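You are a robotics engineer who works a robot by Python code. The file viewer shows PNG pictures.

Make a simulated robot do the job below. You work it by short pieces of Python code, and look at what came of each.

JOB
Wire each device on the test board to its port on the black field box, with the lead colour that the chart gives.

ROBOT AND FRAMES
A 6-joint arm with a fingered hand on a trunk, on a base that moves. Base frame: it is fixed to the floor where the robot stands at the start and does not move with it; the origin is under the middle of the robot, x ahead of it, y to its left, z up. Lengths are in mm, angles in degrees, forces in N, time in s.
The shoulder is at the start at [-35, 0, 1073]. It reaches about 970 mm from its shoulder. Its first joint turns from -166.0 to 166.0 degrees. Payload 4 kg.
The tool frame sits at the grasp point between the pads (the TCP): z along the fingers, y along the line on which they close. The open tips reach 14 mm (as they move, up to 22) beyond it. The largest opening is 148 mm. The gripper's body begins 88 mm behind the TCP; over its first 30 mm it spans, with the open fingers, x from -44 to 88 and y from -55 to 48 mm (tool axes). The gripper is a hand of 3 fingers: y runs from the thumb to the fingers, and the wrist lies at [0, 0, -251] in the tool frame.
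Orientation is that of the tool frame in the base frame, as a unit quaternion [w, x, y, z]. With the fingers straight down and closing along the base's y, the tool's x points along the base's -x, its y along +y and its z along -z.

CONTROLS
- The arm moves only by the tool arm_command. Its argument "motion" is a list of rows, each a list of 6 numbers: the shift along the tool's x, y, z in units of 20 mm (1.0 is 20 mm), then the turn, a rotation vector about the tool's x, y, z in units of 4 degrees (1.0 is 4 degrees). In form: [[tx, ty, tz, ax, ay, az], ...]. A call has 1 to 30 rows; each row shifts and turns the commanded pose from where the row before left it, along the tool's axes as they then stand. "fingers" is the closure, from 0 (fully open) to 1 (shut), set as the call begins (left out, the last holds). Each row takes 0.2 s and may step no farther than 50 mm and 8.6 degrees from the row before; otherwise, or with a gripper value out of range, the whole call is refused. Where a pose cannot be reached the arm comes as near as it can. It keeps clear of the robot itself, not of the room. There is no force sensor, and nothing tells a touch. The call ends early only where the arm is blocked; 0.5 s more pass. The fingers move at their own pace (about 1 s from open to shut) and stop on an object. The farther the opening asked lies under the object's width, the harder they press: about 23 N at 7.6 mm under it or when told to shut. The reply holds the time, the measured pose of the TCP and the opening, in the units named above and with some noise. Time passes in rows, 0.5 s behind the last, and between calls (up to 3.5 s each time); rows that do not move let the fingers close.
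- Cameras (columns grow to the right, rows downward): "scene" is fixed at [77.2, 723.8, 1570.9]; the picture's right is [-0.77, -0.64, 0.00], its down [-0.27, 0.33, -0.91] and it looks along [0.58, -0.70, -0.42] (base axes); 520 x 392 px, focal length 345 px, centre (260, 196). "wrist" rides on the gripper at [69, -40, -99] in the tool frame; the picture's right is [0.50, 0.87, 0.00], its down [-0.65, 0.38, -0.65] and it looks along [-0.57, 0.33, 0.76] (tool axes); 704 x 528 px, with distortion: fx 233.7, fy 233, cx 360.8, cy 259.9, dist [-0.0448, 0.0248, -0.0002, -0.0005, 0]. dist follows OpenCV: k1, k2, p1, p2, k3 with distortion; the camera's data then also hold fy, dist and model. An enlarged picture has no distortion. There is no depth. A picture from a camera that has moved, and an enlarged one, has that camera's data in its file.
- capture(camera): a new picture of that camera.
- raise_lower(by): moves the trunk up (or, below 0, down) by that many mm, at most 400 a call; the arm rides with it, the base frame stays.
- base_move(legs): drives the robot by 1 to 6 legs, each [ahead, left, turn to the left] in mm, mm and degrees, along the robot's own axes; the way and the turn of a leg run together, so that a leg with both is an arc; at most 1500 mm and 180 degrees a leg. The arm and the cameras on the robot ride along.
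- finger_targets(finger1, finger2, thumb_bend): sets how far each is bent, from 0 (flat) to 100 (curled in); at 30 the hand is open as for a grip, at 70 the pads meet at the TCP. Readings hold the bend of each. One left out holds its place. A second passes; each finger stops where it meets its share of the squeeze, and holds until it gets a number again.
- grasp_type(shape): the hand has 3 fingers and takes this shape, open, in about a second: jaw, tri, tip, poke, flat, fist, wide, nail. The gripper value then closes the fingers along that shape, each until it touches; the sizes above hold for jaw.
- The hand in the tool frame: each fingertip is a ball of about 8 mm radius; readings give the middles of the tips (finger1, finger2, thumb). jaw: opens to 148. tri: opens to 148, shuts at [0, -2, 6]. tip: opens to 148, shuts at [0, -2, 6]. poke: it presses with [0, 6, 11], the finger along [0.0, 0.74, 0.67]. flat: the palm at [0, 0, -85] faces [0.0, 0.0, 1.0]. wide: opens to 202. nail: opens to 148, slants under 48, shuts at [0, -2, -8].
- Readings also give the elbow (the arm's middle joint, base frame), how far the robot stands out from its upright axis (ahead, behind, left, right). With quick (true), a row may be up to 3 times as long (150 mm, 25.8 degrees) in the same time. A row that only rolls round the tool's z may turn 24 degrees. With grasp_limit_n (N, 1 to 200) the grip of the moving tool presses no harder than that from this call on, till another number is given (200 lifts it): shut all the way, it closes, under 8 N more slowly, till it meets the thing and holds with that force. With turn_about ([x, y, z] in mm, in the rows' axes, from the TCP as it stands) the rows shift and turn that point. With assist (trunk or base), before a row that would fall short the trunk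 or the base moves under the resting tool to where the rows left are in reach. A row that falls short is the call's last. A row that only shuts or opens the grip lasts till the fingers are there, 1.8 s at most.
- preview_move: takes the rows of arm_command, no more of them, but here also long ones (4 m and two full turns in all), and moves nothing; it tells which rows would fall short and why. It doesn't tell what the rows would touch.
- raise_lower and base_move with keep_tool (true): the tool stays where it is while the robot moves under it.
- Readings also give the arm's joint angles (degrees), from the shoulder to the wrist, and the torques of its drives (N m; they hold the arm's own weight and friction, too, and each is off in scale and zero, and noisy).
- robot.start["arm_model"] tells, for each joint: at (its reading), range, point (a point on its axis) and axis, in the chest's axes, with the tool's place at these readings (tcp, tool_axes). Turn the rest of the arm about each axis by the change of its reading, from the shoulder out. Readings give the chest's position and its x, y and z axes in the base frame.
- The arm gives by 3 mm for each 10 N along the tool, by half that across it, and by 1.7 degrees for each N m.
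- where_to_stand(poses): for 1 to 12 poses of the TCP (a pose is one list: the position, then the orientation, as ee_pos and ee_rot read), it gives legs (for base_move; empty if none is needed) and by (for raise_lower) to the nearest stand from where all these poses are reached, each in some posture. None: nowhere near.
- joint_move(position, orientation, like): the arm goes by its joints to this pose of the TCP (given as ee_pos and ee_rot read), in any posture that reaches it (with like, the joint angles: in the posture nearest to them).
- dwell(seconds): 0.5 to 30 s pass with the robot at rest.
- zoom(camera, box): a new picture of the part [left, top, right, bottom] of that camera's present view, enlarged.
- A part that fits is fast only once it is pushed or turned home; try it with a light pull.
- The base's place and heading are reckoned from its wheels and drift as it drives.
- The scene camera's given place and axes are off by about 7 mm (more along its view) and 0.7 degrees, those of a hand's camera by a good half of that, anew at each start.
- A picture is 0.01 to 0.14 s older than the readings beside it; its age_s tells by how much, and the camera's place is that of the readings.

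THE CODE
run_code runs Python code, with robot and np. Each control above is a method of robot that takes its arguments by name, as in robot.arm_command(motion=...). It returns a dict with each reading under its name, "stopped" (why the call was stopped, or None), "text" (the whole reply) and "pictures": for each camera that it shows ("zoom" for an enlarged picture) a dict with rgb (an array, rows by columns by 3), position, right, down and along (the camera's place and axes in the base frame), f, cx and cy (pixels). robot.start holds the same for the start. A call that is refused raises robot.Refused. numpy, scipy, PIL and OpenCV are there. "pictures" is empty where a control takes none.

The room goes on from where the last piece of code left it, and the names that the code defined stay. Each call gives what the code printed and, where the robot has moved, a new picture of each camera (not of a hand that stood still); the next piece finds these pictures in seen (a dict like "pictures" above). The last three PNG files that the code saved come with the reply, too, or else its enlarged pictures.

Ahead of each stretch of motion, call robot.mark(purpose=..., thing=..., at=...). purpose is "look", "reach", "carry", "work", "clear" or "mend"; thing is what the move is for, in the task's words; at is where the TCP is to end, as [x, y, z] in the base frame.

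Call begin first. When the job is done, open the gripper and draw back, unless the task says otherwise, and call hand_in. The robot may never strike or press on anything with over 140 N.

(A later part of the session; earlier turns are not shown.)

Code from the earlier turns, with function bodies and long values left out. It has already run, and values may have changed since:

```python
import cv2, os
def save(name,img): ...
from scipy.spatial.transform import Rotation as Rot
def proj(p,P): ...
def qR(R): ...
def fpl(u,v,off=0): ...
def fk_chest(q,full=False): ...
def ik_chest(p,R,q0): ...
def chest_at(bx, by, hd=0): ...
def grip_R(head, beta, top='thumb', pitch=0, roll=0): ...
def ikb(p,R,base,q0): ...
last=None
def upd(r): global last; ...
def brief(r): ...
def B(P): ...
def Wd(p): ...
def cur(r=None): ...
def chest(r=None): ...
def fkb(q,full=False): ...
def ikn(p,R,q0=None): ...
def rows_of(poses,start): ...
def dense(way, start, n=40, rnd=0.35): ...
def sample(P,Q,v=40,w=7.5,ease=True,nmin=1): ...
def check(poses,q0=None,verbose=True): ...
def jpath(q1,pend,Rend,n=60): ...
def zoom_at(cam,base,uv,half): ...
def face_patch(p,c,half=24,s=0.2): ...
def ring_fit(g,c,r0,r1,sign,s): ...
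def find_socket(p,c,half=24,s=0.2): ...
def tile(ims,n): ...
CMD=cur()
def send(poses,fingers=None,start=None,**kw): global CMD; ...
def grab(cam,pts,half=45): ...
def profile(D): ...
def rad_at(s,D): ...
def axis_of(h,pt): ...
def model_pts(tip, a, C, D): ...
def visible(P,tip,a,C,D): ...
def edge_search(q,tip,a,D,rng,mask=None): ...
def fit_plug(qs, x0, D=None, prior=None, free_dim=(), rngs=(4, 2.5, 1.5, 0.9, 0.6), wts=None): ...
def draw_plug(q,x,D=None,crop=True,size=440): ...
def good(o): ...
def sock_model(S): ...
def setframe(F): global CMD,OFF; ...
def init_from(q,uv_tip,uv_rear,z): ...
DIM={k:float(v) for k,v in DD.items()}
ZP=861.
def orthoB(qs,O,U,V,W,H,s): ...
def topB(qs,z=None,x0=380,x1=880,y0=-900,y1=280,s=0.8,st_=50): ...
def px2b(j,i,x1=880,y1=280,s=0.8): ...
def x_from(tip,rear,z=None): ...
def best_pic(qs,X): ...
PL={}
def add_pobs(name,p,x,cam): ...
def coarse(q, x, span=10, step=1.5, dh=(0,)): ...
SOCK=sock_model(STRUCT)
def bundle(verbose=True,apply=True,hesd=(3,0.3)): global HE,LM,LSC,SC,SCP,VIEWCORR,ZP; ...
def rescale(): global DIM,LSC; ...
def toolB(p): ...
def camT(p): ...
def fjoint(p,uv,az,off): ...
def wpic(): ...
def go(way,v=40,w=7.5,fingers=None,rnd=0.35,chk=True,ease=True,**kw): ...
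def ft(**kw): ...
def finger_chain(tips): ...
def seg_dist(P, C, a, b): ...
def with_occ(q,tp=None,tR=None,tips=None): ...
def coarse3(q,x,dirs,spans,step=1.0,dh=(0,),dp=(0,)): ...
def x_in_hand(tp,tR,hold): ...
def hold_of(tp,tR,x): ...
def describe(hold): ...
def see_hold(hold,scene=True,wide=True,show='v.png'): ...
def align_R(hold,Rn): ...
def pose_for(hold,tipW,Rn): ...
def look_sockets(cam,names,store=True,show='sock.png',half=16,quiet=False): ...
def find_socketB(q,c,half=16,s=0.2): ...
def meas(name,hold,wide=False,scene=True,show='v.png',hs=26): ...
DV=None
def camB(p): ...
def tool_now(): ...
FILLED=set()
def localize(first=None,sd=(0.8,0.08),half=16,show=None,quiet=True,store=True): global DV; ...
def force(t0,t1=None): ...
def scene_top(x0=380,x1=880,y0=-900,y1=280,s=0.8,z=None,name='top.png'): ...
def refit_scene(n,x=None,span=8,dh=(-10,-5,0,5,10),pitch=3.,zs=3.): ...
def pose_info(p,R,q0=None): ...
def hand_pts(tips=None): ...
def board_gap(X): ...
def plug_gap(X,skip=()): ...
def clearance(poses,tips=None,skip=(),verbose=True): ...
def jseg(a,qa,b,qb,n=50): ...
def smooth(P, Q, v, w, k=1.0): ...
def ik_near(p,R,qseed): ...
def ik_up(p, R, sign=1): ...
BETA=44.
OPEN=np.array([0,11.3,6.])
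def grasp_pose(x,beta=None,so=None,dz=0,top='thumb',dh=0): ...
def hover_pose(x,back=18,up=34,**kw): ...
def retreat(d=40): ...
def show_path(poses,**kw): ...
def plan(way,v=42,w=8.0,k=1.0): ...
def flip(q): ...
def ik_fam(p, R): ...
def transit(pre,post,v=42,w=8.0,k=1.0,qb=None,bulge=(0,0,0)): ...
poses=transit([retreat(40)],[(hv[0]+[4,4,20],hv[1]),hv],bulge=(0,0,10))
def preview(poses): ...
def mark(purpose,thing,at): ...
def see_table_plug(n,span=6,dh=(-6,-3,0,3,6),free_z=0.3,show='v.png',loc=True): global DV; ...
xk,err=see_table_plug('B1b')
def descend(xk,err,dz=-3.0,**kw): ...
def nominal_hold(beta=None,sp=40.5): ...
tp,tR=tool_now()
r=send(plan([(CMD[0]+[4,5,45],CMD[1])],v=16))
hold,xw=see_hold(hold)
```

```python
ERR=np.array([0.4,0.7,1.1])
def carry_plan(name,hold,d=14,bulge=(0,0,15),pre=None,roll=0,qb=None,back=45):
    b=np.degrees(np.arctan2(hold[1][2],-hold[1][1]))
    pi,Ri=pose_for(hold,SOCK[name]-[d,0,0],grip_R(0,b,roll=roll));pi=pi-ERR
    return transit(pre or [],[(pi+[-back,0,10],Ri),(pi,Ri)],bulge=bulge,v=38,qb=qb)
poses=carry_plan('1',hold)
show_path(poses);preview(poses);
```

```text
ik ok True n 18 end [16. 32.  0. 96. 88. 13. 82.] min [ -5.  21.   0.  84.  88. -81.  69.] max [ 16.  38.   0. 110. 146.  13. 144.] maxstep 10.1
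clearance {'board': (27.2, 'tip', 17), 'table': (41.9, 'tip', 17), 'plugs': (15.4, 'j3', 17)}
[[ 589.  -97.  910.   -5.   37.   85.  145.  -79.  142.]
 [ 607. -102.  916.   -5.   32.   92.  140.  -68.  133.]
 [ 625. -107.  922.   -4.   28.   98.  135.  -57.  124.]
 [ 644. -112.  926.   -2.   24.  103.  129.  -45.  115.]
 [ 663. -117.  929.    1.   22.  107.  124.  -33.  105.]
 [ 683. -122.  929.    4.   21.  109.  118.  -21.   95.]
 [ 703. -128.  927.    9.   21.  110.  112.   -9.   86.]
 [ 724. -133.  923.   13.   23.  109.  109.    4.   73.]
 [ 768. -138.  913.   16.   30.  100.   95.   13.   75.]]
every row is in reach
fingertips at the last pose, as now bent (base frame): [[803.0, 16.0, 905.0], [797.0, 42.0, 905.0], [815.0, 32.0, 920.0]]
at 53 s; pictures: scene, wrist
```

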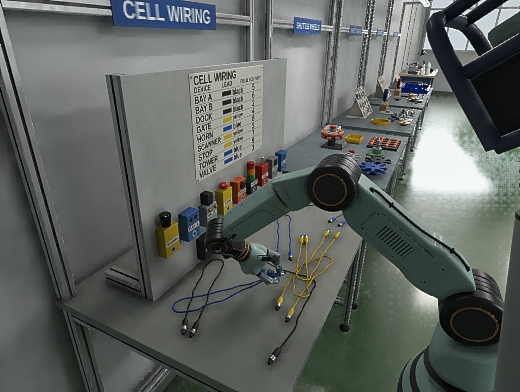

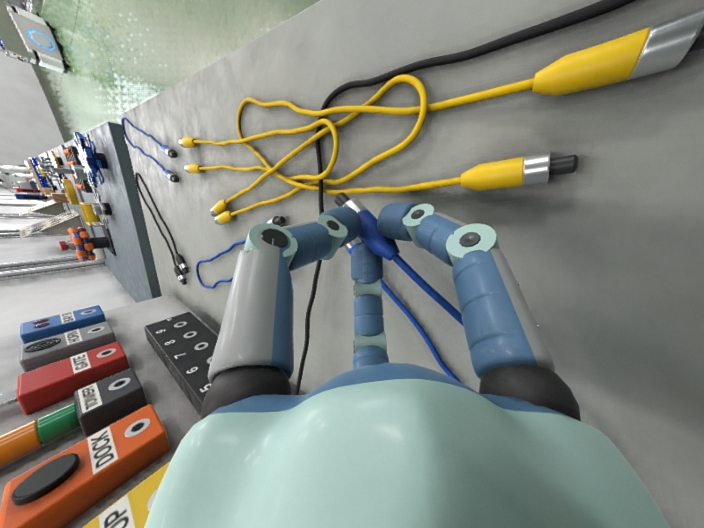

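```python
r=send(poses)
print(r['fingertips'])
localize('1',show='sock.png');hold,xa,xb=meas('1',hold,wide=True)
print(tool_now()[0]-CMD[0])
```

```text
t 57.0 stop None B [ 787.48 -135.98  910.36] err [1.38 1.78 1.03] [ 0.2   0.09 -0.03] w 9.9 bend [66.0, 66.0, 66.0] q [15.7, 32.3, 0.0, 95.8, 86.3, 13.1, 83.4]
[[13.1, 5.7, 7.5], [-14.1, 4.8, 6.9], [-0.5, -16.4, 5.3]]
localize ['1', 'SCANNER', 'BAY A', 'VALVE'] [-0.45  1.27  0.64 -0.13  0.08 -0.15] rms 0.47
wrist: tip [-13.84  -0.43   2.46] ang [-3.25  3.2 ] [(72, 129)]
both: tip [-13.57  -0.3    2.15] ang [-3.58  3.67] [(72, 129), (58, 129)]
hold c [ 1.67 -9.93 19.72] beta 39.3 yaw 3.9 pinch at s=39.8 off axis [-0.84 -0.1  -0.04]
[0.47 2.6  0.86]
at 57 s; pictures: scene, wrist, sock.png, v.png
```

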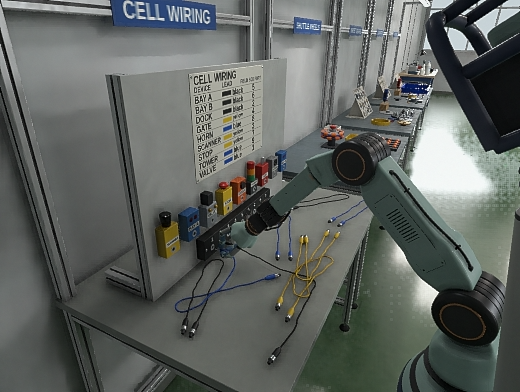

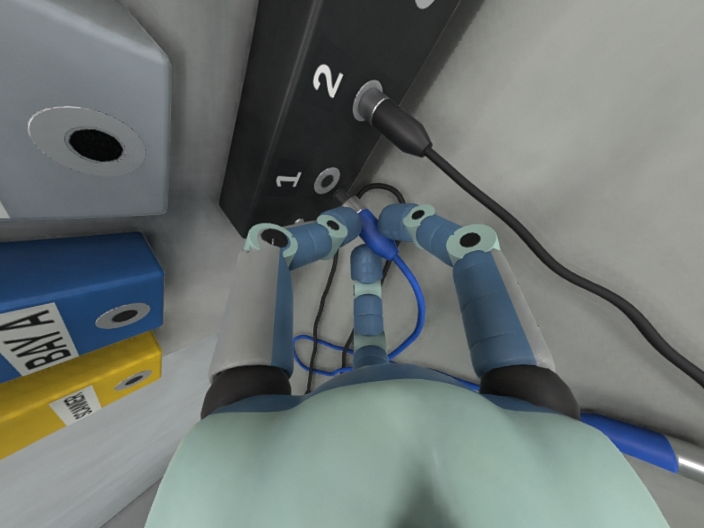

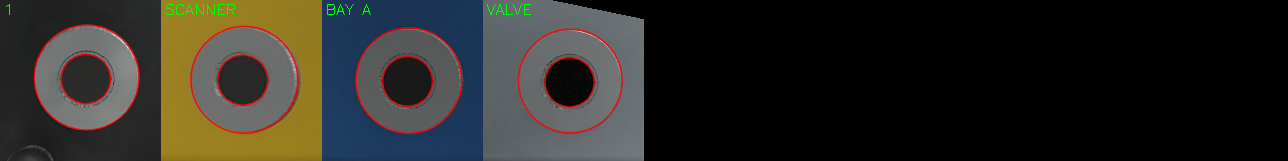

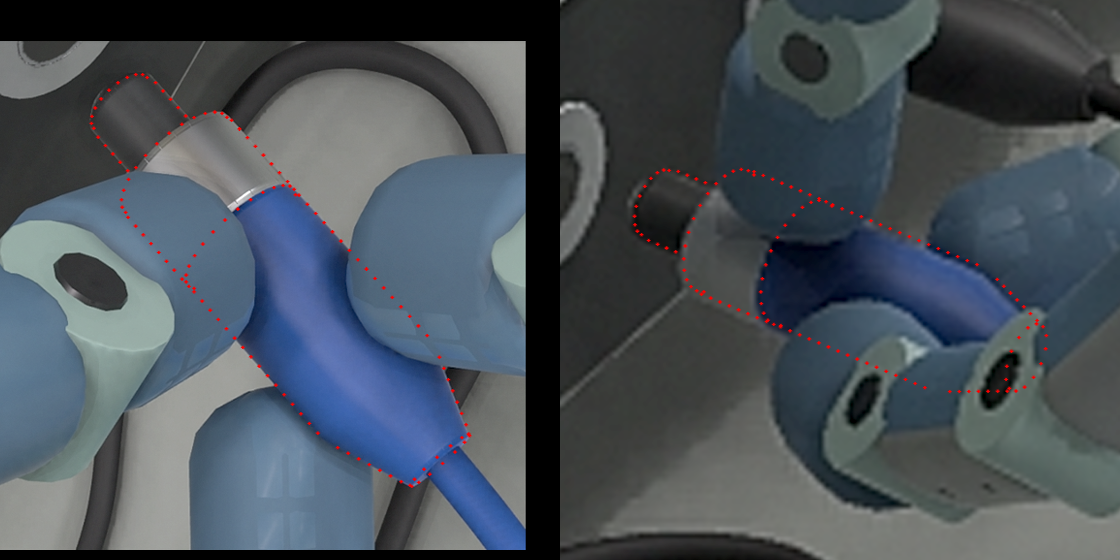

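```python
def aim(name,xw,depth,dz=0,dy=0,level=1.0):
    a=axis_of(*xw[3:]);tip=xw[:3]+20*a;dR=align_R((None,a),np.eye(3))
    dR=Rot.from_rotvec(Rot.from_matrix(dR).as_rotvec()*level).as_matrix()
    return SOCK[name]+[depth,dy,dz]+dR@(CMD[0]-tip),dR@CMD[1]
def state(name,hold,show='v.png',wide=True,hs=28,scene=True):
    localize(name if name not in FILLED else None,store=False);h,xa,xb=meas(name,hold,wide=wide,hs=hs,show=show,scene=scene)
    print('force',force(TQ0),'tool err',tool_now()[0]-CMD[0],'tips',last['fingertips'])
    return h,xa,xb
TQ0=np.array(last['joint torques'])
xw=(xa+xb)/2
p3,R3=aim('1',xw,-3.5)
mark('work','blue lead, first plug, into port 1',p3+[14,0,0])
poses=plan([(p3-[2,0,0],R3),(p3,R3)],v=4,w=2,k=0.5)+[(p3+[d,0,0],R3) for d in(2.5,5,7.5,9.5)]
r=send(poses)
hold,xa,xb=state('1',hold)
```

```text
t 59.0 stop None B [ 805.83 -138.7   909.36] err [-0.49  1.14 -0.12] [ 0.02 -0.23  0.15] w 11.1 bend [66.0, 66.0, 66.0] q [16.1, 35.2, 0.0, 87.7, 56.9, 17.8, 110.3]
localize ['SCANNER', 'BAY A', 'VALVE'] [ 0.99 -1.11 -0.32  0.1   0.   -0.03] rms 0.20
wrist: tip [ 2.84  0.   -0.15] ang [0.37 0.34] [(56, 129)]
both: tip [ 2.93 -0.08 -0.01] ang [0.   0.97] [(57, 129), (38, 129)]
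hold c [ 1.15 -8.2  19.72] beta 38.9 yaw 3.8 pinch at s=39.7 off axis [-0.5  -0.48 -0.55]
force [ 6.23 -0.31  0.36] tool err [-1.33  2.14  1.34] tips [[12.8, 7.1, 7.3], [-14.1, 6.1, 6.4], [-0.5, -16.4, 5.3]]
at 60 s; pictures: scene, wrist, v.png
```

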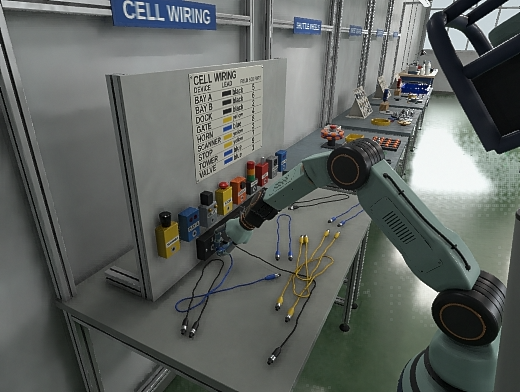

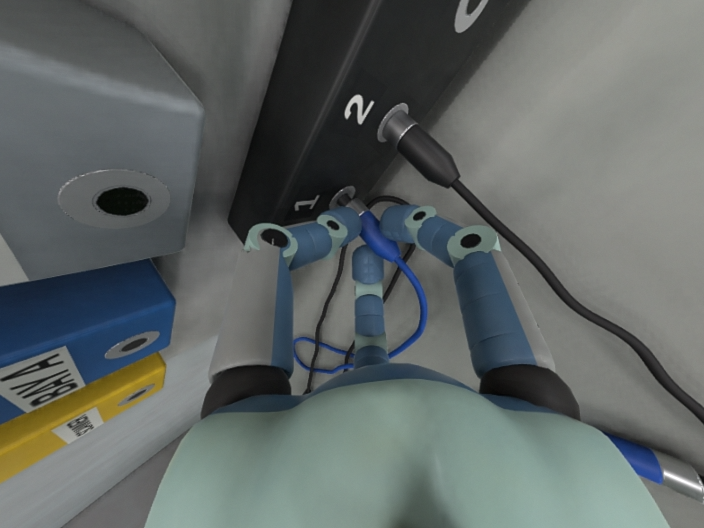

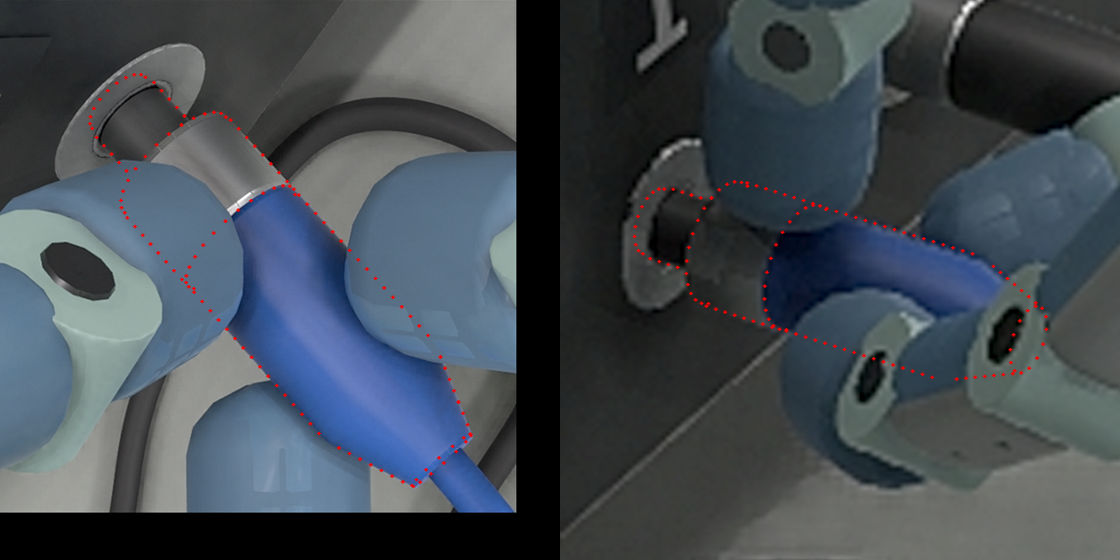

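```python
r=send([(CMD[0]+[2.5,0,-0.4],CMD[1]),(CMD[0]+[5,0,-0.8],CMD[1])])
hold,xa,xb=state('1',hold)
```

```text
t 60.9 stop None B [ 810.35 -139.08  909.36] err [-0.97  0.75  0.68] [0.12 0.04 0.16] w 11.5 bend [66.0, 66.0, 66.0] q [15.9, 36.0, 0.0, 86.4, 55.2, 18.2, 112.2]
localize ['SCANNER', 'BAY A', 'VALVE'] [ 0.18  0.76 -1.03  0.08  0.01 -0.09] rms 0.24
wrist: tip [ 4.26 -0.01  0.24] ang [1.04 3.66] [(63, 129)]
both: tip [4.47 0.07 0.03] ang [0.41 4.6 ] [(55, 131), (34, 131)]
hold c [ 1.06 -5.9  17.2 ] beta 35.5 yaw 3.2 pinch at s=37.2 off axis [-0.6  -0.31 -0.37]
force [ 6.41 -0.76  0.81] tool err [-1.48  2.03  0.9 ] tips [[13.0, 8.3, 6.9], [-14.0, 7.3, 6.8], [-0.5, -16.4, 5.3]]
at 61 s; pictures: scene, wrist, v.png
```

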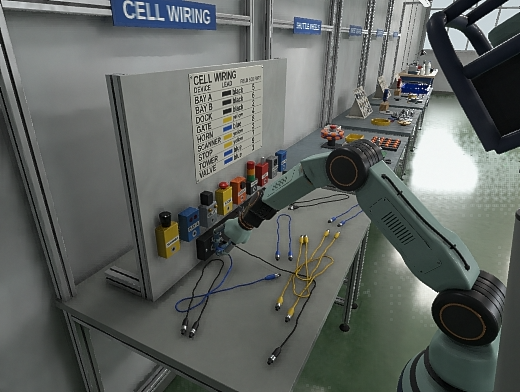

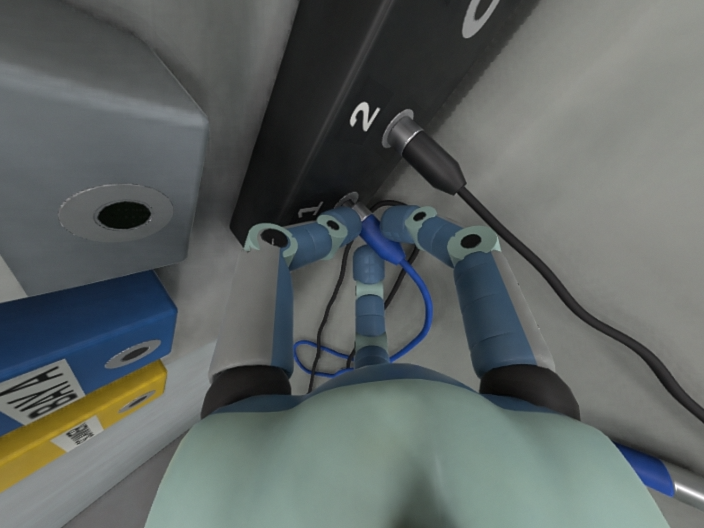

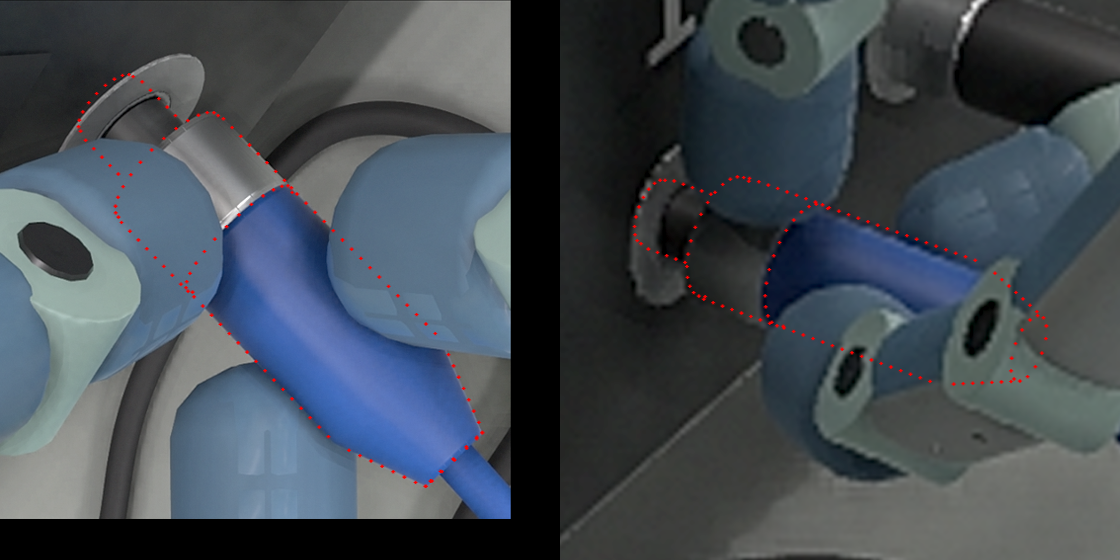

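```python
mark('mend','blue lead, first plug, in port 1',CMD[0]+[-12,0,-5])
xplug=(xa+xb)/2
r=ft(finger1=62,finger2=62)
localize(store=False);tp,tR=tool_now();hold,xa,xb=meas('1',hold_of(tp,tR,xplug),wide=True,hs=32);print(tp-CMD[0])
```

```text
t 61.7 bend [62.0, 62.0, 66.0] w 19.4 tips [[19.9, 11.9, 6.1], [-19.9, 10.3, 6.1], [-0.5, -16.4, 5.3]] None
localize ['SCANNER', 'BAY A', 'VALVE'] [ 0.3   0.73  0.02  0.14 -0.   -0.06] rms 0.23
wrist: tip [ 4.04 -0.22  0.03] ang [0.68 2.89] [(83, 129)]
both: tip [ 4.42 -0.01 -0.37] ang [0.17 3.72] [(72, 126), (47, 131)]
hold c [ 0.18 -4.08 16.13] beta 36.4 yaw 3.5 pinch at s=38.2 off axis [0.91 0.6  0.72]
[0.4  1.25 1.24]
at 62 s; pictures: scene, wrist, v.png
```

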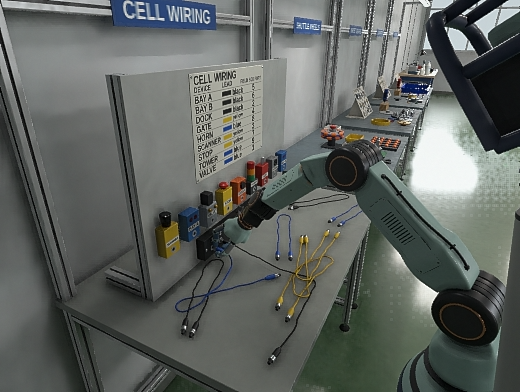

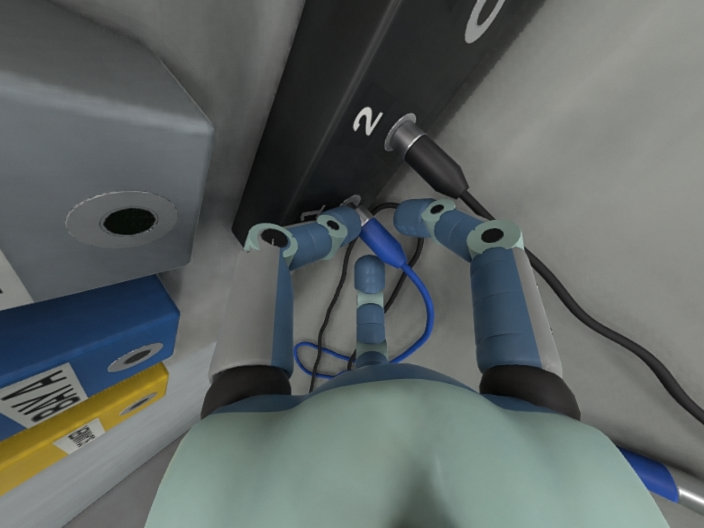

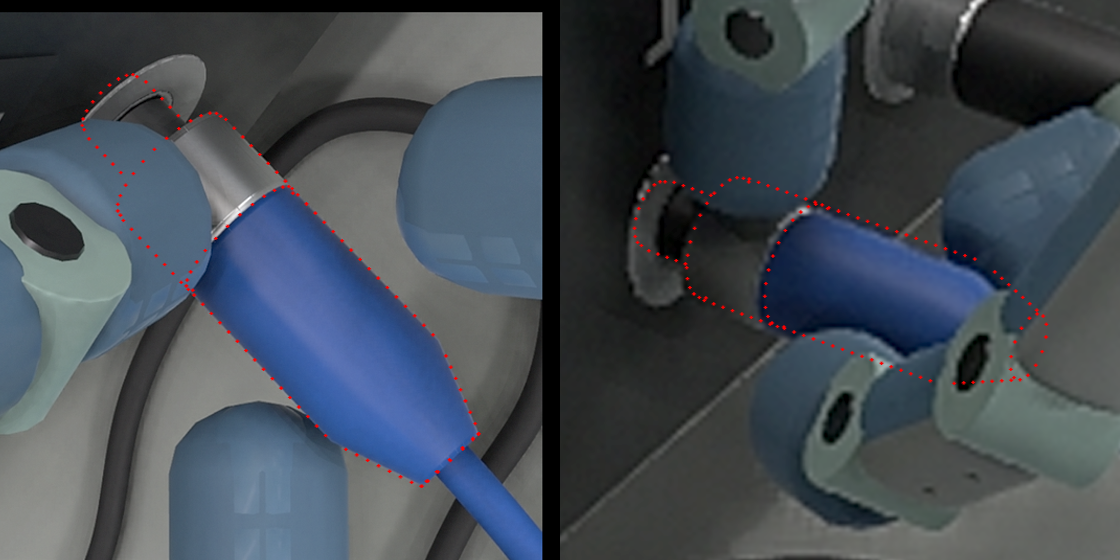

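```python
xplug=(xa+xb)/2;xplug[3]=0;a=axis_of(*xplug[3:]);tipP=xplug[:3]+20*a;tipP[1]=SOCK['1'][1]
up=np.cross(a,np.cross([0,0,1],a));up/=np.linalg.norm(up)
Rn=grip_R(0,49);err=tp-CMD[0]
pt=tipP-53*a-4.6*up-Rn@OPEN-err
r=send(plan([(CMD[0]+[-6,0,-0.5],CMD[1]),(pt,Rn)],v=6,w=3.5,k=0.5))
localize(store=False);tp,tR=tool_now();hold,xa,xb=meas('1',hold_of(tp,tR,xplug),wide=True,hs=32,show='v0.png')
TQ0=np.array(last['joint torques'])
r=ft(finger1=80,finger2=80)
hold,xa,xb=state('1',hold,hs=32)
```

```text
t 63.3 stop None B [ 796.41 -138.67  904.86] err [ 1.34 -0.11  0.45] [0.25 0.15 0.14] w 19.1 bend [62.0, 62.0, 66.0] q [15.9, 33.7, 0.0, 98.4, 123.8, 16.8, 46.6]
localize ['SCANNER', 'BAY A', 'VALVE'] [ 1.22 -0.45 -0.08  0.05  0.   -0.01] rms 0.35
wrist: tip [ 4.2  -0.36  0.09] ang [-0.05  3.76] [(78, 127)]
both: tip [ 4.52 -0.41  0.15] ang [-0.79  5.01] [(76, 127), (76, 131)]
hold c [  0.43 -15.35  26.32] beta 45.2 yaw 0.1 pinch at s=53.0 off axis [-0.36  3.2   3.18]
t 64.5 bend [70.0, 70.0, 67.0] w 8.0 tips [[10.1, 3.8, 2.0], [-10.5, 5.4, 2.7], [0.8, -15.3, 6.3]] None
localize ['SCANNER', 'BAY A', 'VALVE'] [ 0.52  0.19 -0.15  0.17  0.   -0.03] rms 0.24
wrist: tip [ 2.34  0.83 -1.39] ang [  6.69 -10.84] [(50, 123)]
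both: tip [ 2.75  0.92 -1.65] ang [  6.36 -10.55] [(49, 123), (24, 129)]
hold c [  1.22 -16.61  23.51] beta 59.9 yaw -6.3 pinch at s=48.6 off axis [-4.59  6.94  3.44]
force [ 1.11 -0.1  -2.58] tool err [0.12 0.93 1.91] tips [[10.1, 3.8, 2.0], [-10.5, 5.4, 2.7], [0.8, -15.3, 6.3]]
at 65 s; pictures: scene, wrist, v0.png, v.png
```

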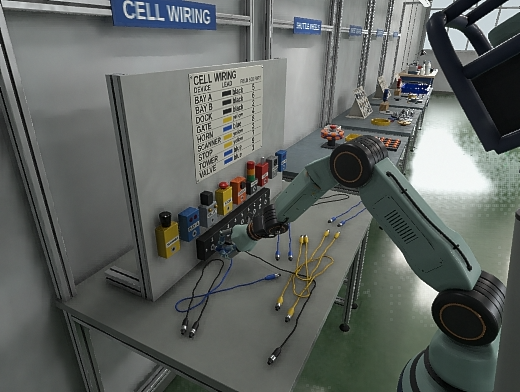

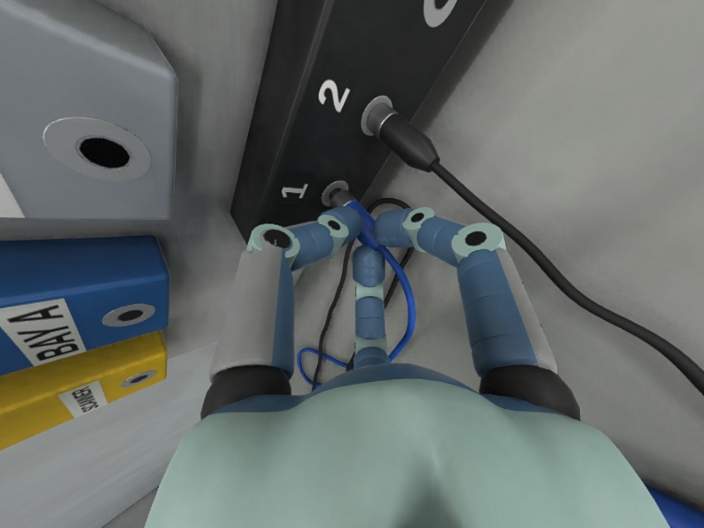

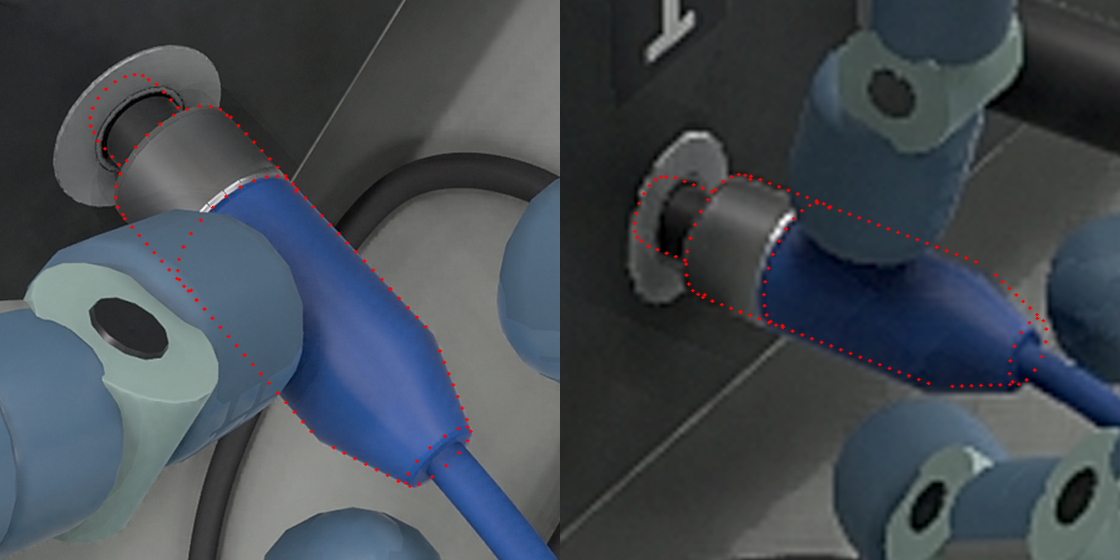

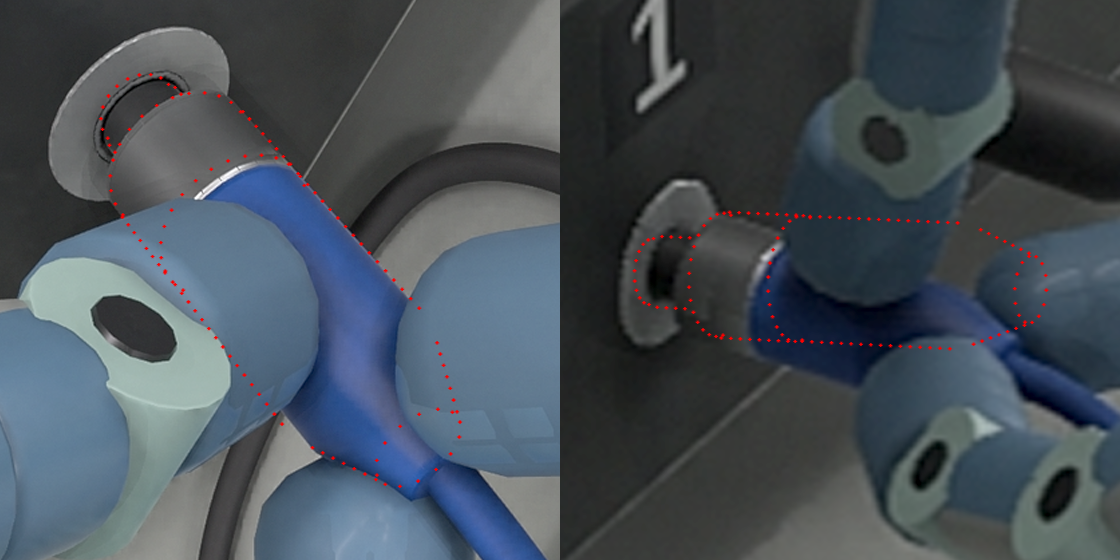

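```python
def seated(name,d0=None,show='v.png',scene=True,hs=30,loc=True,quiet=False):
    # the nose is in the socket: only depth and two small angles are free
    if loc: localize(store=False)
    tp,tR=tool_now();S=SOCK[name];c=S+[-16,0,0]
    qs=[with_occ(camB(grab('wrist',[c],half=hs)[0]),tp,tR)]
    if scene: qs.append(with_occ(camB(grab('scene',[c],half=30)[0]),tp,tR))
    for q in qs: q['occ']=(lambda o:(lambda P,C:o(P,C)|(P[:,0]>S[0]-0.5)))(q['occ'])
    best=None
    pri=lambda x:np.r_[(x[:3]+(S[0]+1-x[0])*axis_of(x[3],x[4])/axis_of(x[3],x[4])[0]-S)[1:]*4,x[3]*0.05,x[4]*0.05]
    for d in([2,4.5,7,10] if d0 is None else d0):
        for pt in(0,4):
            x0=np.r_[S+[d,0,0]-20*axis_of(0,pt)+[0,0,d*np.sin(np.radians(pt))],0,pt]
            x,_,ql=fit_plug(qs,x0,prior=pri,rngs=(1.6,1.1,0.7,0.5));sc=sum(a for a,b in ql)
            if best is None or sc>best[0]: best=(sc,x,ql)
    _,x,ql=best;tip=x[:3]+20*axis_of(*x[3:]);h=hold_of(tp,tR,x)
    print('SEATED depth %.1f'%(tip[0]-S[0]),'off',(tip-S)[1:],'ang',x[3:],ql,'force',force(TQ0),'tool err',tp-CMD[0]);
    if not quiet: describe(h);print('tips',last['fingertips'],last['bend'])
    if show: save(show,tile([draw_plug(q,x,size=520) for q in qs],2))
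    return tip[0]-S[0],x,h
d,xw,hold=seated('1')
```

```text
localize ['SCANNER', 'BAY A', 'VALVE'] [ 0.52  0.2  -0.15  0.14  0.   -0.03] rms 0.20
SEATED depth 4.4 off [0.03 0.  ] ang [ 0.63 -0.04] [(46, 127), (54, 129)] force [ 1.11 -0.1  -2.58] tool err [0.13 0.89 1.88]
hold c [ -0.06 -15.89  26.25] beta 49.0 yaw -0.5 pinch at s=51.5 off axis [-0.41 -0.17 -0.16]
tips [[10.1, 3.8, 2.0], [-10.5, 5.4, 2.7], [0.8, -15.3, 6.3]] [70.0, 70.0, 67.0]
at 65 s; pictures: v.png
```

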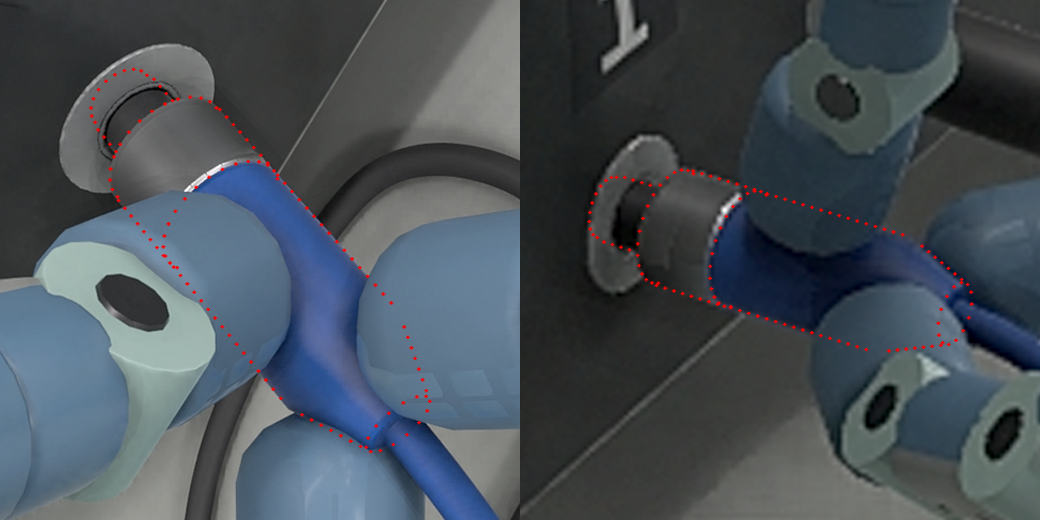

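```python
mark('work','blue lead, first plug, into port 1',CMD[0]+[12,0,0])
r=send([(CMD[0]+[d_,0,0],CMD[1]) for d_ in(2.5,5,7.5)])
d,xw,hold=seated('1',show='v0.png')
if d<9:
    r=send([(CMD[0]+[d_,0,0],CMD[1]) for d_ in(2.3,4.6)])
    d,xw,hold=seated('1')
```

```text
t 66.4 stop None B [ 798.66 -138.24  904.56] err [-3.92  0.31  0.15] [-0.12  0.11 -0.03] w 9.6 bend [70.0, 70.0, 65.0] q [15.6, 34.1, 0.0, 97.6, 124.4, 16.2, 46.0]
localize ['SCANNER', 'BAY A', 'VALVE'] [-0.26 -0.39 -0.46  0.13  0.01  0.01] rms 0.31
SEATED depth 6.1 off [-0.02  0.14] ang [-0.16  1.59] [(44, 127), (51, 131)] force [10.06 -0.48  0.72] tool err [-4.41  1.26  0.96]
hold c [ -0.04 -15.41  24.95] beta 47.3 yaw 0.1 pinch at s=50.8 off axis [-0.04 -0.2  -0.18]
tips [[10.5, 5.2, 2.0], [-10.8, 5.4, 2.2], [0.5, -16.8, 6.2]] [70.0, 70.0, 65.0]
t 67.3 stop None B [ 803.82 -138.97  905.56] err [-3.35 -0.42  1.15] [-0.12  0.11 -0.03] w 9.5 bend [70.0, 70.0, 66.0] q [15.5, 34.5, 0.0, 96.6, 122.8, 15.7, 47.7]
localize ['SCANNER', 'BAY A', 'VALVE'] [-0.85  0.1  -0.15  0.11  0.    0.03] rms 0.15
SEATED depth 7.4 off [ 0.09 -0.03] ang [ 0.8  -0.24] [(37, 127), (33, 129)] force [8.1  0.27 1.  ] tool err [-4.38  1.    1.81]
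hold c [ -0.09 -12.94  22.75] beta 49.2 yaw -0.8 pinch at s=47.9 off axis [-0.57 -0.18 -0.17]
tips [[10.3, 4.8, 0.7], [-10.8, 5.4, 2.2], [0.5, -16.8, 6.2]] [70.0, 70.0, 66.0]
at 67 s; pictures: scene, wrist, v0.png, v.png
```

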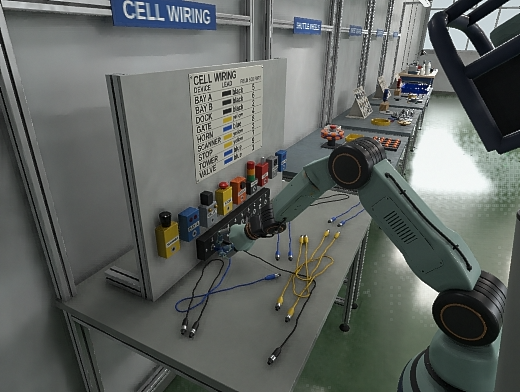

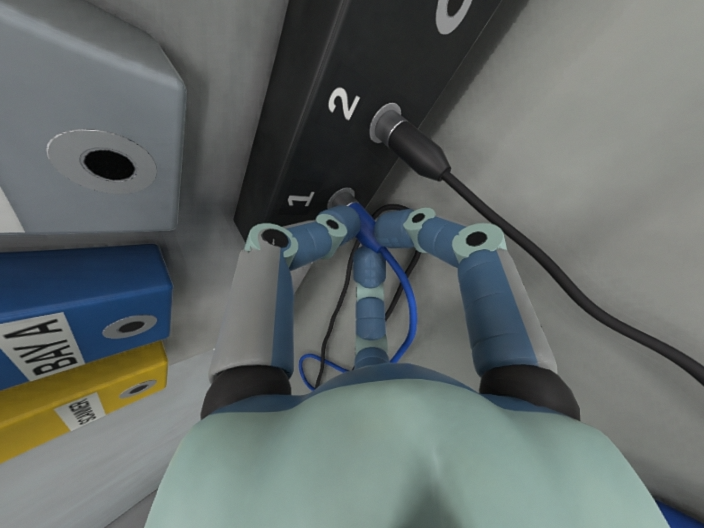

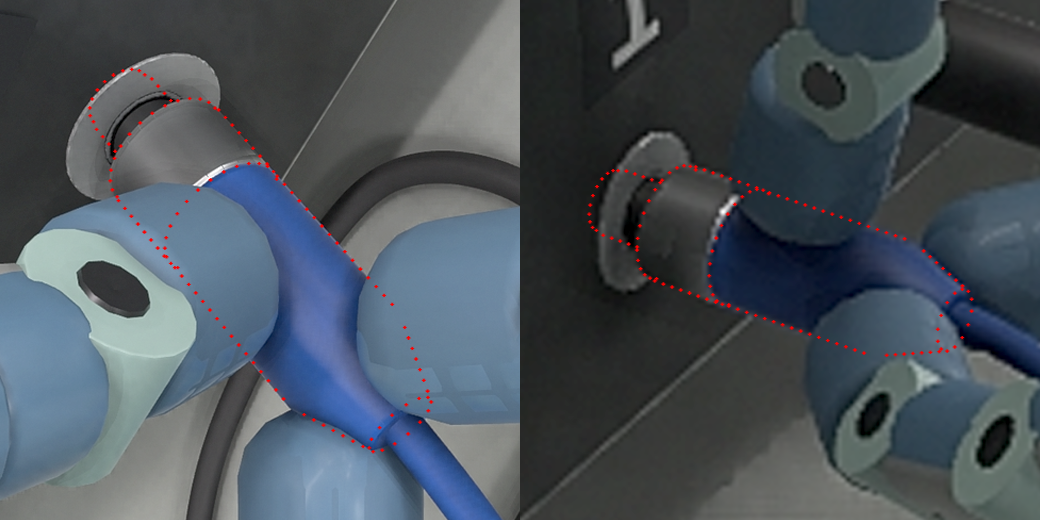

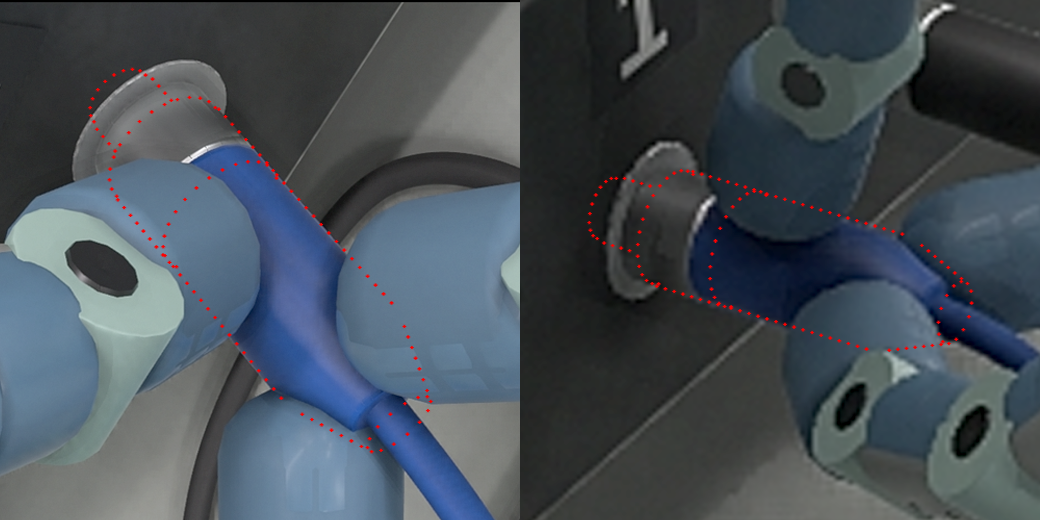

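```python
def edge_score(q,x,kinds=None):
    if '_gx' not in q:
        g=cv2.GaussianBlur(np.sqrt(q['rgb'].astype(np.float32)+8)*16,(0,0),max(1,0.25*q['f']/((x[:3]-q['position'])@q['along'])))
        q['_gx']=cv2.Sobel(g,cv2.CV_32F,1,0);q['_gy']=cv2.Sobel(g,cv2.CV_32F,0,1)
    a=axis_of(x[3],x[4]);tip=x[:3]+20*a;P,T,K=model_pts(tip,a,q['position'],DIM);v=visible(P,tip,a,q['position'],DIM)
    if q.get('occ') is not None: v&=~q['occ'](P,q['position'])
    if kinds is not None: v&=np.isin(K,kinds)
    if v.sum()<2: return 0.
    P,T=P[v],T[v];uv=proj(q,P);t2=proj(q,P+0.1*T)-uv;t2/=np.linalg.norm(t2,axis=1)[:,None]+1e-9;n=np.stack([-t2[:,1],t2[:,0]],1)
    U=uv[None].astype(np.float32);ex=cv2.remap(q['_gx'],U[...,0],U[...,1],cv2.INTER_LINEAR)[0];ey=cv2.remap(q['_gy'],U[...,0],U[...,1],cv2.INTER_LINEAR)[0]
    en=np.linalg.norm(ex*n[:,0:1]+ey*n[:,1:2],axis=1);et=np.linalg.norm(ex*n[:,1:2]-ey*n[:,0:1],axis=1)
    return float(np.sqrt(np.maximum(en-et,0)).sum()/(len(P)+6))
def seated(name,show='v.png',scene=True,hs=30,loc=True,quiet=False):
    if loc: localize(store=False)
    tp,tR=tool_now();S=SOCK[name];c=S+[-16,0,0]
    qs=[with_occ(camB(grab('wrist',[c],half=hs)[0]),tp,tR)]
    if scene: qs.append(with_occ(camB(grab('scene',[c],half=30)[0]),tp,tR))
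    for q in qs: q['occ']=(lambda o:(lambda P,C:o(P,C)|(P[:,0]>S[0]-0.5)))(q['occ'])
    pri=lambda x:np.r_[(x[:3]+(S[0]+1-x[0])*axis_of(x[3],x[4])/axis_of(x[3],x[4])[0]-S)[1:]*4,x[3]*0.05,x[4]*0.05]
    mk=lambda d,pt:np.r_[S+(d-20)*axis_of(0,pt),0,pt]
    c_=[(sum(edge_score(q,mk(d,pt),(3,6,7))*w+0.5*w*edge_score(q,mk(d,pt),(1,2)) for q,w in zip(qs,(1,0.4))),d,pt) for d in np.arange(0,11.1,0.5) for pt in(-2,0,2,4,7)]
    c_.sort(reverse=True);_,d,pt=c_[0]
    x,_,ql=fit_plug(qs,mk(d,pt),prior=pri,rngs=(1.1,0.7,0.5))
    tip=x[:3]+20*axis_of(*x[3:]);h=hold_of(tp,tR,x)
    print('SEATED depth %.1f (scan %.1f)'%(tip[0]-S[0],d),'off',(tip-S)[1:],'ang',x[3:],ql,'force',force(TQ0),'tool err',tp-CMD[0]);
    if not quiet: describe(h);print('tips',last['fingertips'],last['bend'])
    if show: save(show,tile([draw_plug(q,x,size=520) for q in qs],2))
    return tip[0]-S[0],x,h
d,xw,hold=seated('1',show=None)
r=send([(CMD[0]+[-d_,0,0],CMD[1]) for d_ in(3,6,8.2)])
d,xw,hold=seated('1')
```

```text
localize ['SCANNER', 'BAY A', 'VALVE'] [-0.85  0.09 -0.15  0.11  0.    0.03] rms 0.17
SEATED depth 10.4 (scan 10.5) off [0.08 0.08] ang [0.49 0.47] [(25, 127), (32, 129)] force [8.1  0.27 1.  ] tool err [-4.39  0.98  1.81]
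hold c [ -0.2  -14.74  25.04] beta 48.5 yaw -0.5 pinch at s=50.8 off axis [-0.33 -0.57 -0.51]
tips [[10.3, 4.8, 0.7], [-10.8, 5.4, 2.2], [0.5, -16.8, 6.2]] [70.0, 70.0, 66.0]
t 68.6 stop None B [ 800.74 -138.09  904.16] err [ 1.77  0.47 -0.25] [-0.11 -0.15  0.08] w 8.1 bend [71.0, 70.0, 66.0] q [15.6, 34.2, 0.0, 97.7, 125.6, 16.6, 44.8]
localize ['SCANNER', 'BAY A', 'VALVE'] [ 0.64  0.18  0.52  0.15 -0.01 -0.04] rms 0.21
SEATED depth 10.3 (scan 10.0) off [0.01 0.04] ang [0.04 0.24] [(25, 127), (33, 129)] force [-3.75  0.42  0.08] tool err [1.59 1.34 1.68]
hold c [  0.13 -16.17  26.6 ] beta 49.0 yaw 0.0 pinch at s=52.1 off axis [-0.21 -1.14 -0.99]
tips [[10.3, 3.9, 0.6], [-10.5, 3.6, 2.2], [0.5, -16.8, 6.2]] [71.0, 70.0, 66.0]
at 69 s; pictures: scene, wrist, v.png
```

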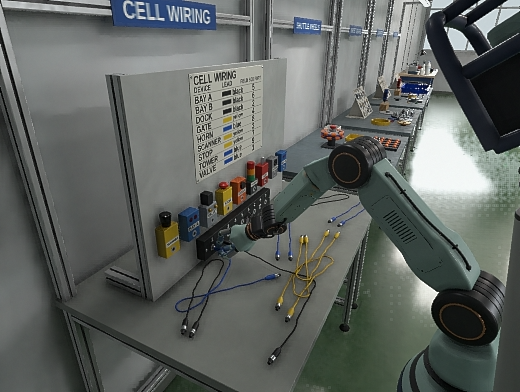

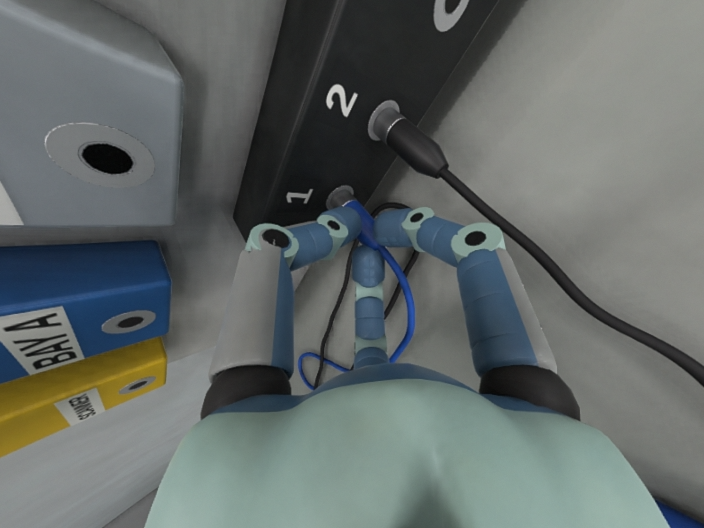

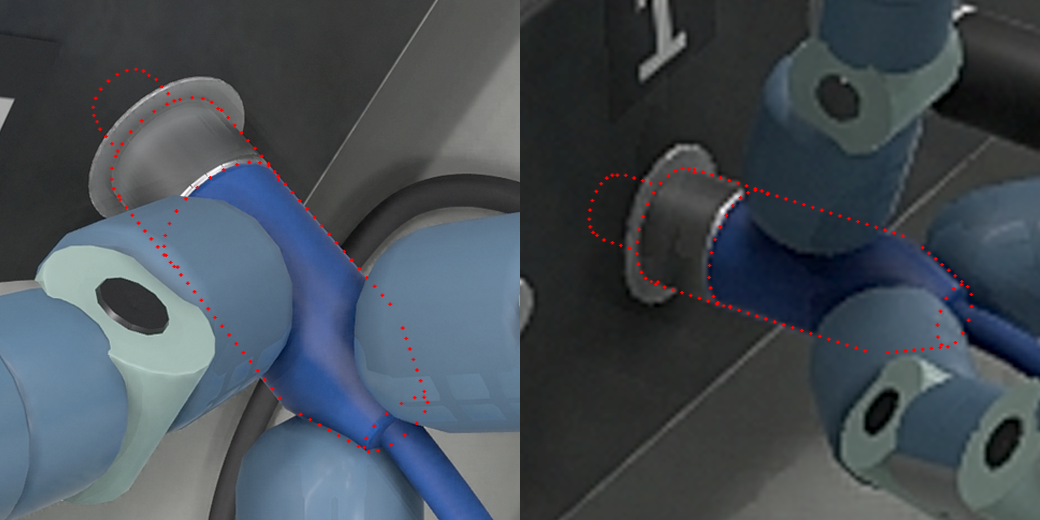

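```python
FILLED.add('1')
SQ,_=scene_top(y0=-500,y1=260,s=0.55)
PL['K1a'][:2]=(722,172)
```

```text
at 69 s; pictures: top.png
```

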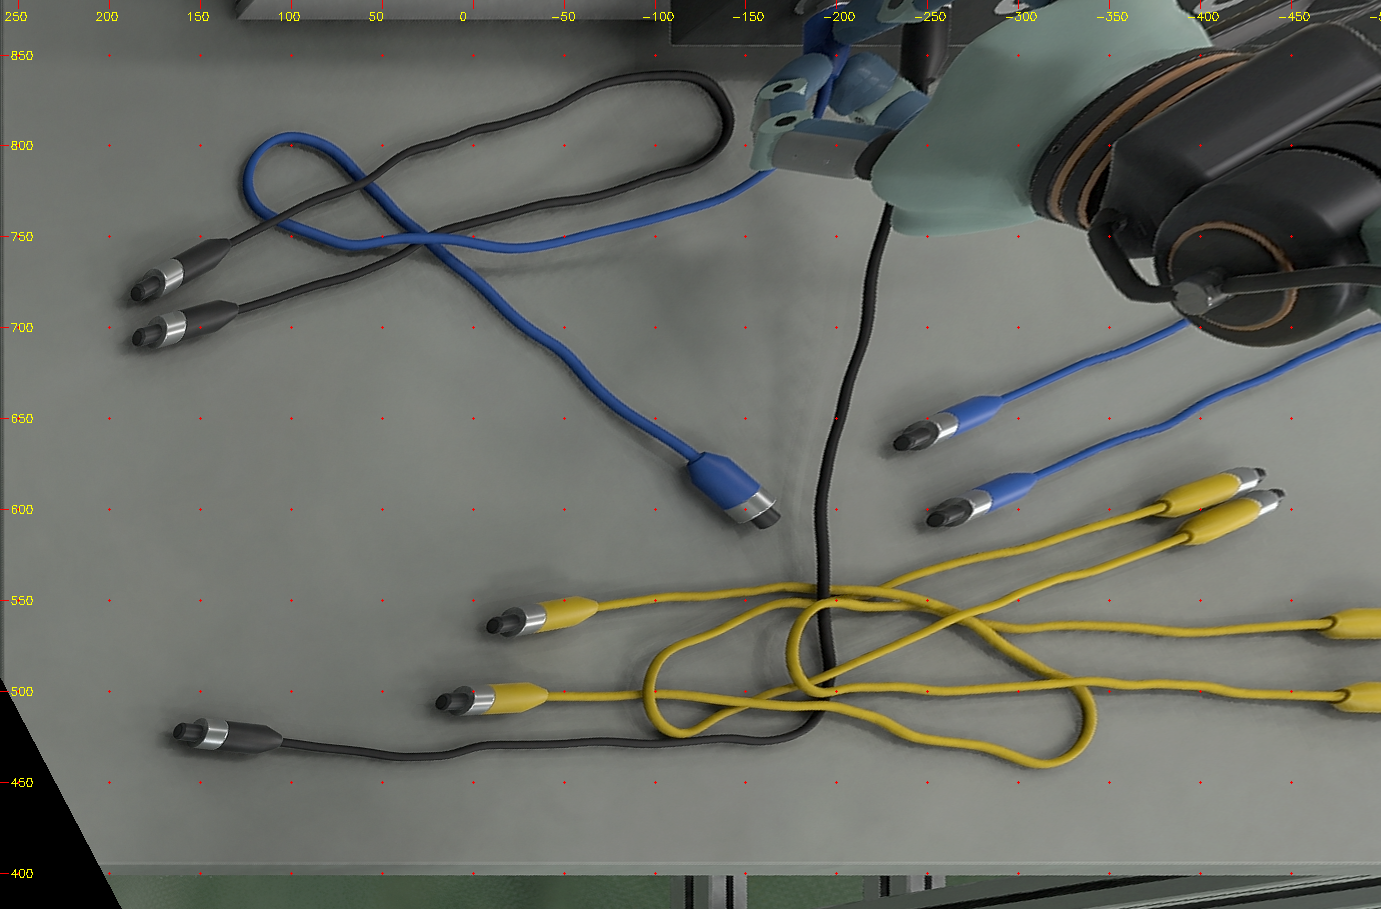

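```python
PL['Y1b']=np.array([495,-3,ZP,92,0.]);im=refit_scene('Y1b');save('v0.png',im)
BETA=44.;SO=53.;GOPEN=0.85;OPEN=np.array([0,9.4,6.])
def leave_to(n,pre_d=42,bulge=(0,0,12),run=True,qb=None,**kw):
    hv=hover_pose(PL[n],back=20,up=30,**kw)
    poses=transit([retreat(pre_d)],[(hv[0]+[0,0,18]-6*axis_of(PL[n][3],0),hv[1]),hv],bulge=bulge,qb=qb)
    poses=[CMD]+poses
    show_path(poses,skip=tuple(k for k in FILLED if np.linalg.norm(SOCK[k]-CMD[0])<60))
    return poses
poses=leave_to('Y1b')
```

```text
Y1b [495.21  -3.07 855.17  93.07   0.01] [(111, 143)]
ik ok True n 15 end [ 30.  28.   0. 111.  44.  69.  26.] min [16. 20.  0. 98. 44. 17. 26.] max [ 32.  34.   0. 117. 126.  70.  47.] maxstep 7.2
clearance {'board': (14.4, 'tip', 0), 'table': (32.9, 'tip', 14), 'plugs': (10.4, 'j3', 0)}
[[ 799. -139.  904.   16.   34.   98.  125.   17.   46.]
 [ 750. -133.  938.   18.   26.  107.  116.   21.   47.]
 [ 701. -119.  940.   23.   22.  113.  102.   31.   43.]
 [ 652. -105.  939.   27.   20.  117.   88.   40.   39.]
 [ 605.  -91.  935.   31.   20.  117.   74.   50.   36.]
 [ 561.  -78.  928.   32.   22.  115.   61.   59.   32.]
 [ 521.  -66.  919.   32.   24.  112.   49.   67.   30.]
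 [ 498.  -53.  896.   30.   28.  111.   44.   69.   26.]]
at 69 s; pictures: v0.png
```

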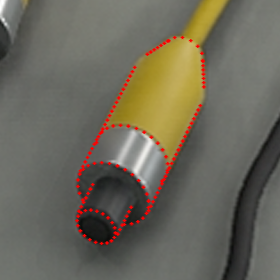

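```python
def run_leave(poses,n,what,nxt,g=None):
    # let go and draw back in the first rows, then on to the next plug, in one flowing call
    mark('reach',nxt,grasp_pose(PL[n])[0])
    r=send(poses,fingers=GOPEN if g is None else g);print(r['fingertips'])
    return see_table_plug(n)
xk,err=run_leave(poses,'Y1b','blue lead','yellow lead, first plug')
```

```text
t 72.1 stop None B [498.11 -53.73 896.56] err [ 0.2  -0.33  0.54] [ 0.1  -0.17 -0.09] w 23.3 bend [64.0, 64.0, 63.0] q [29.9, 27.9, 0.0, 111.2, 43.8, 68.8, 26.2]
[[15.8, 8.6, 6.9], [-16.6, 8.8, 5.9], [0.1, -19.1, 5.6]]
Y1b [495.51  -2.16 856.53  93.11   0.13] [(97, 127)] moved [0.3  0.91 1.35 0.03 0.13] tool err [0.45 1.35 1.99]
at 72 s; pictures: scene, wrist, v.png
```

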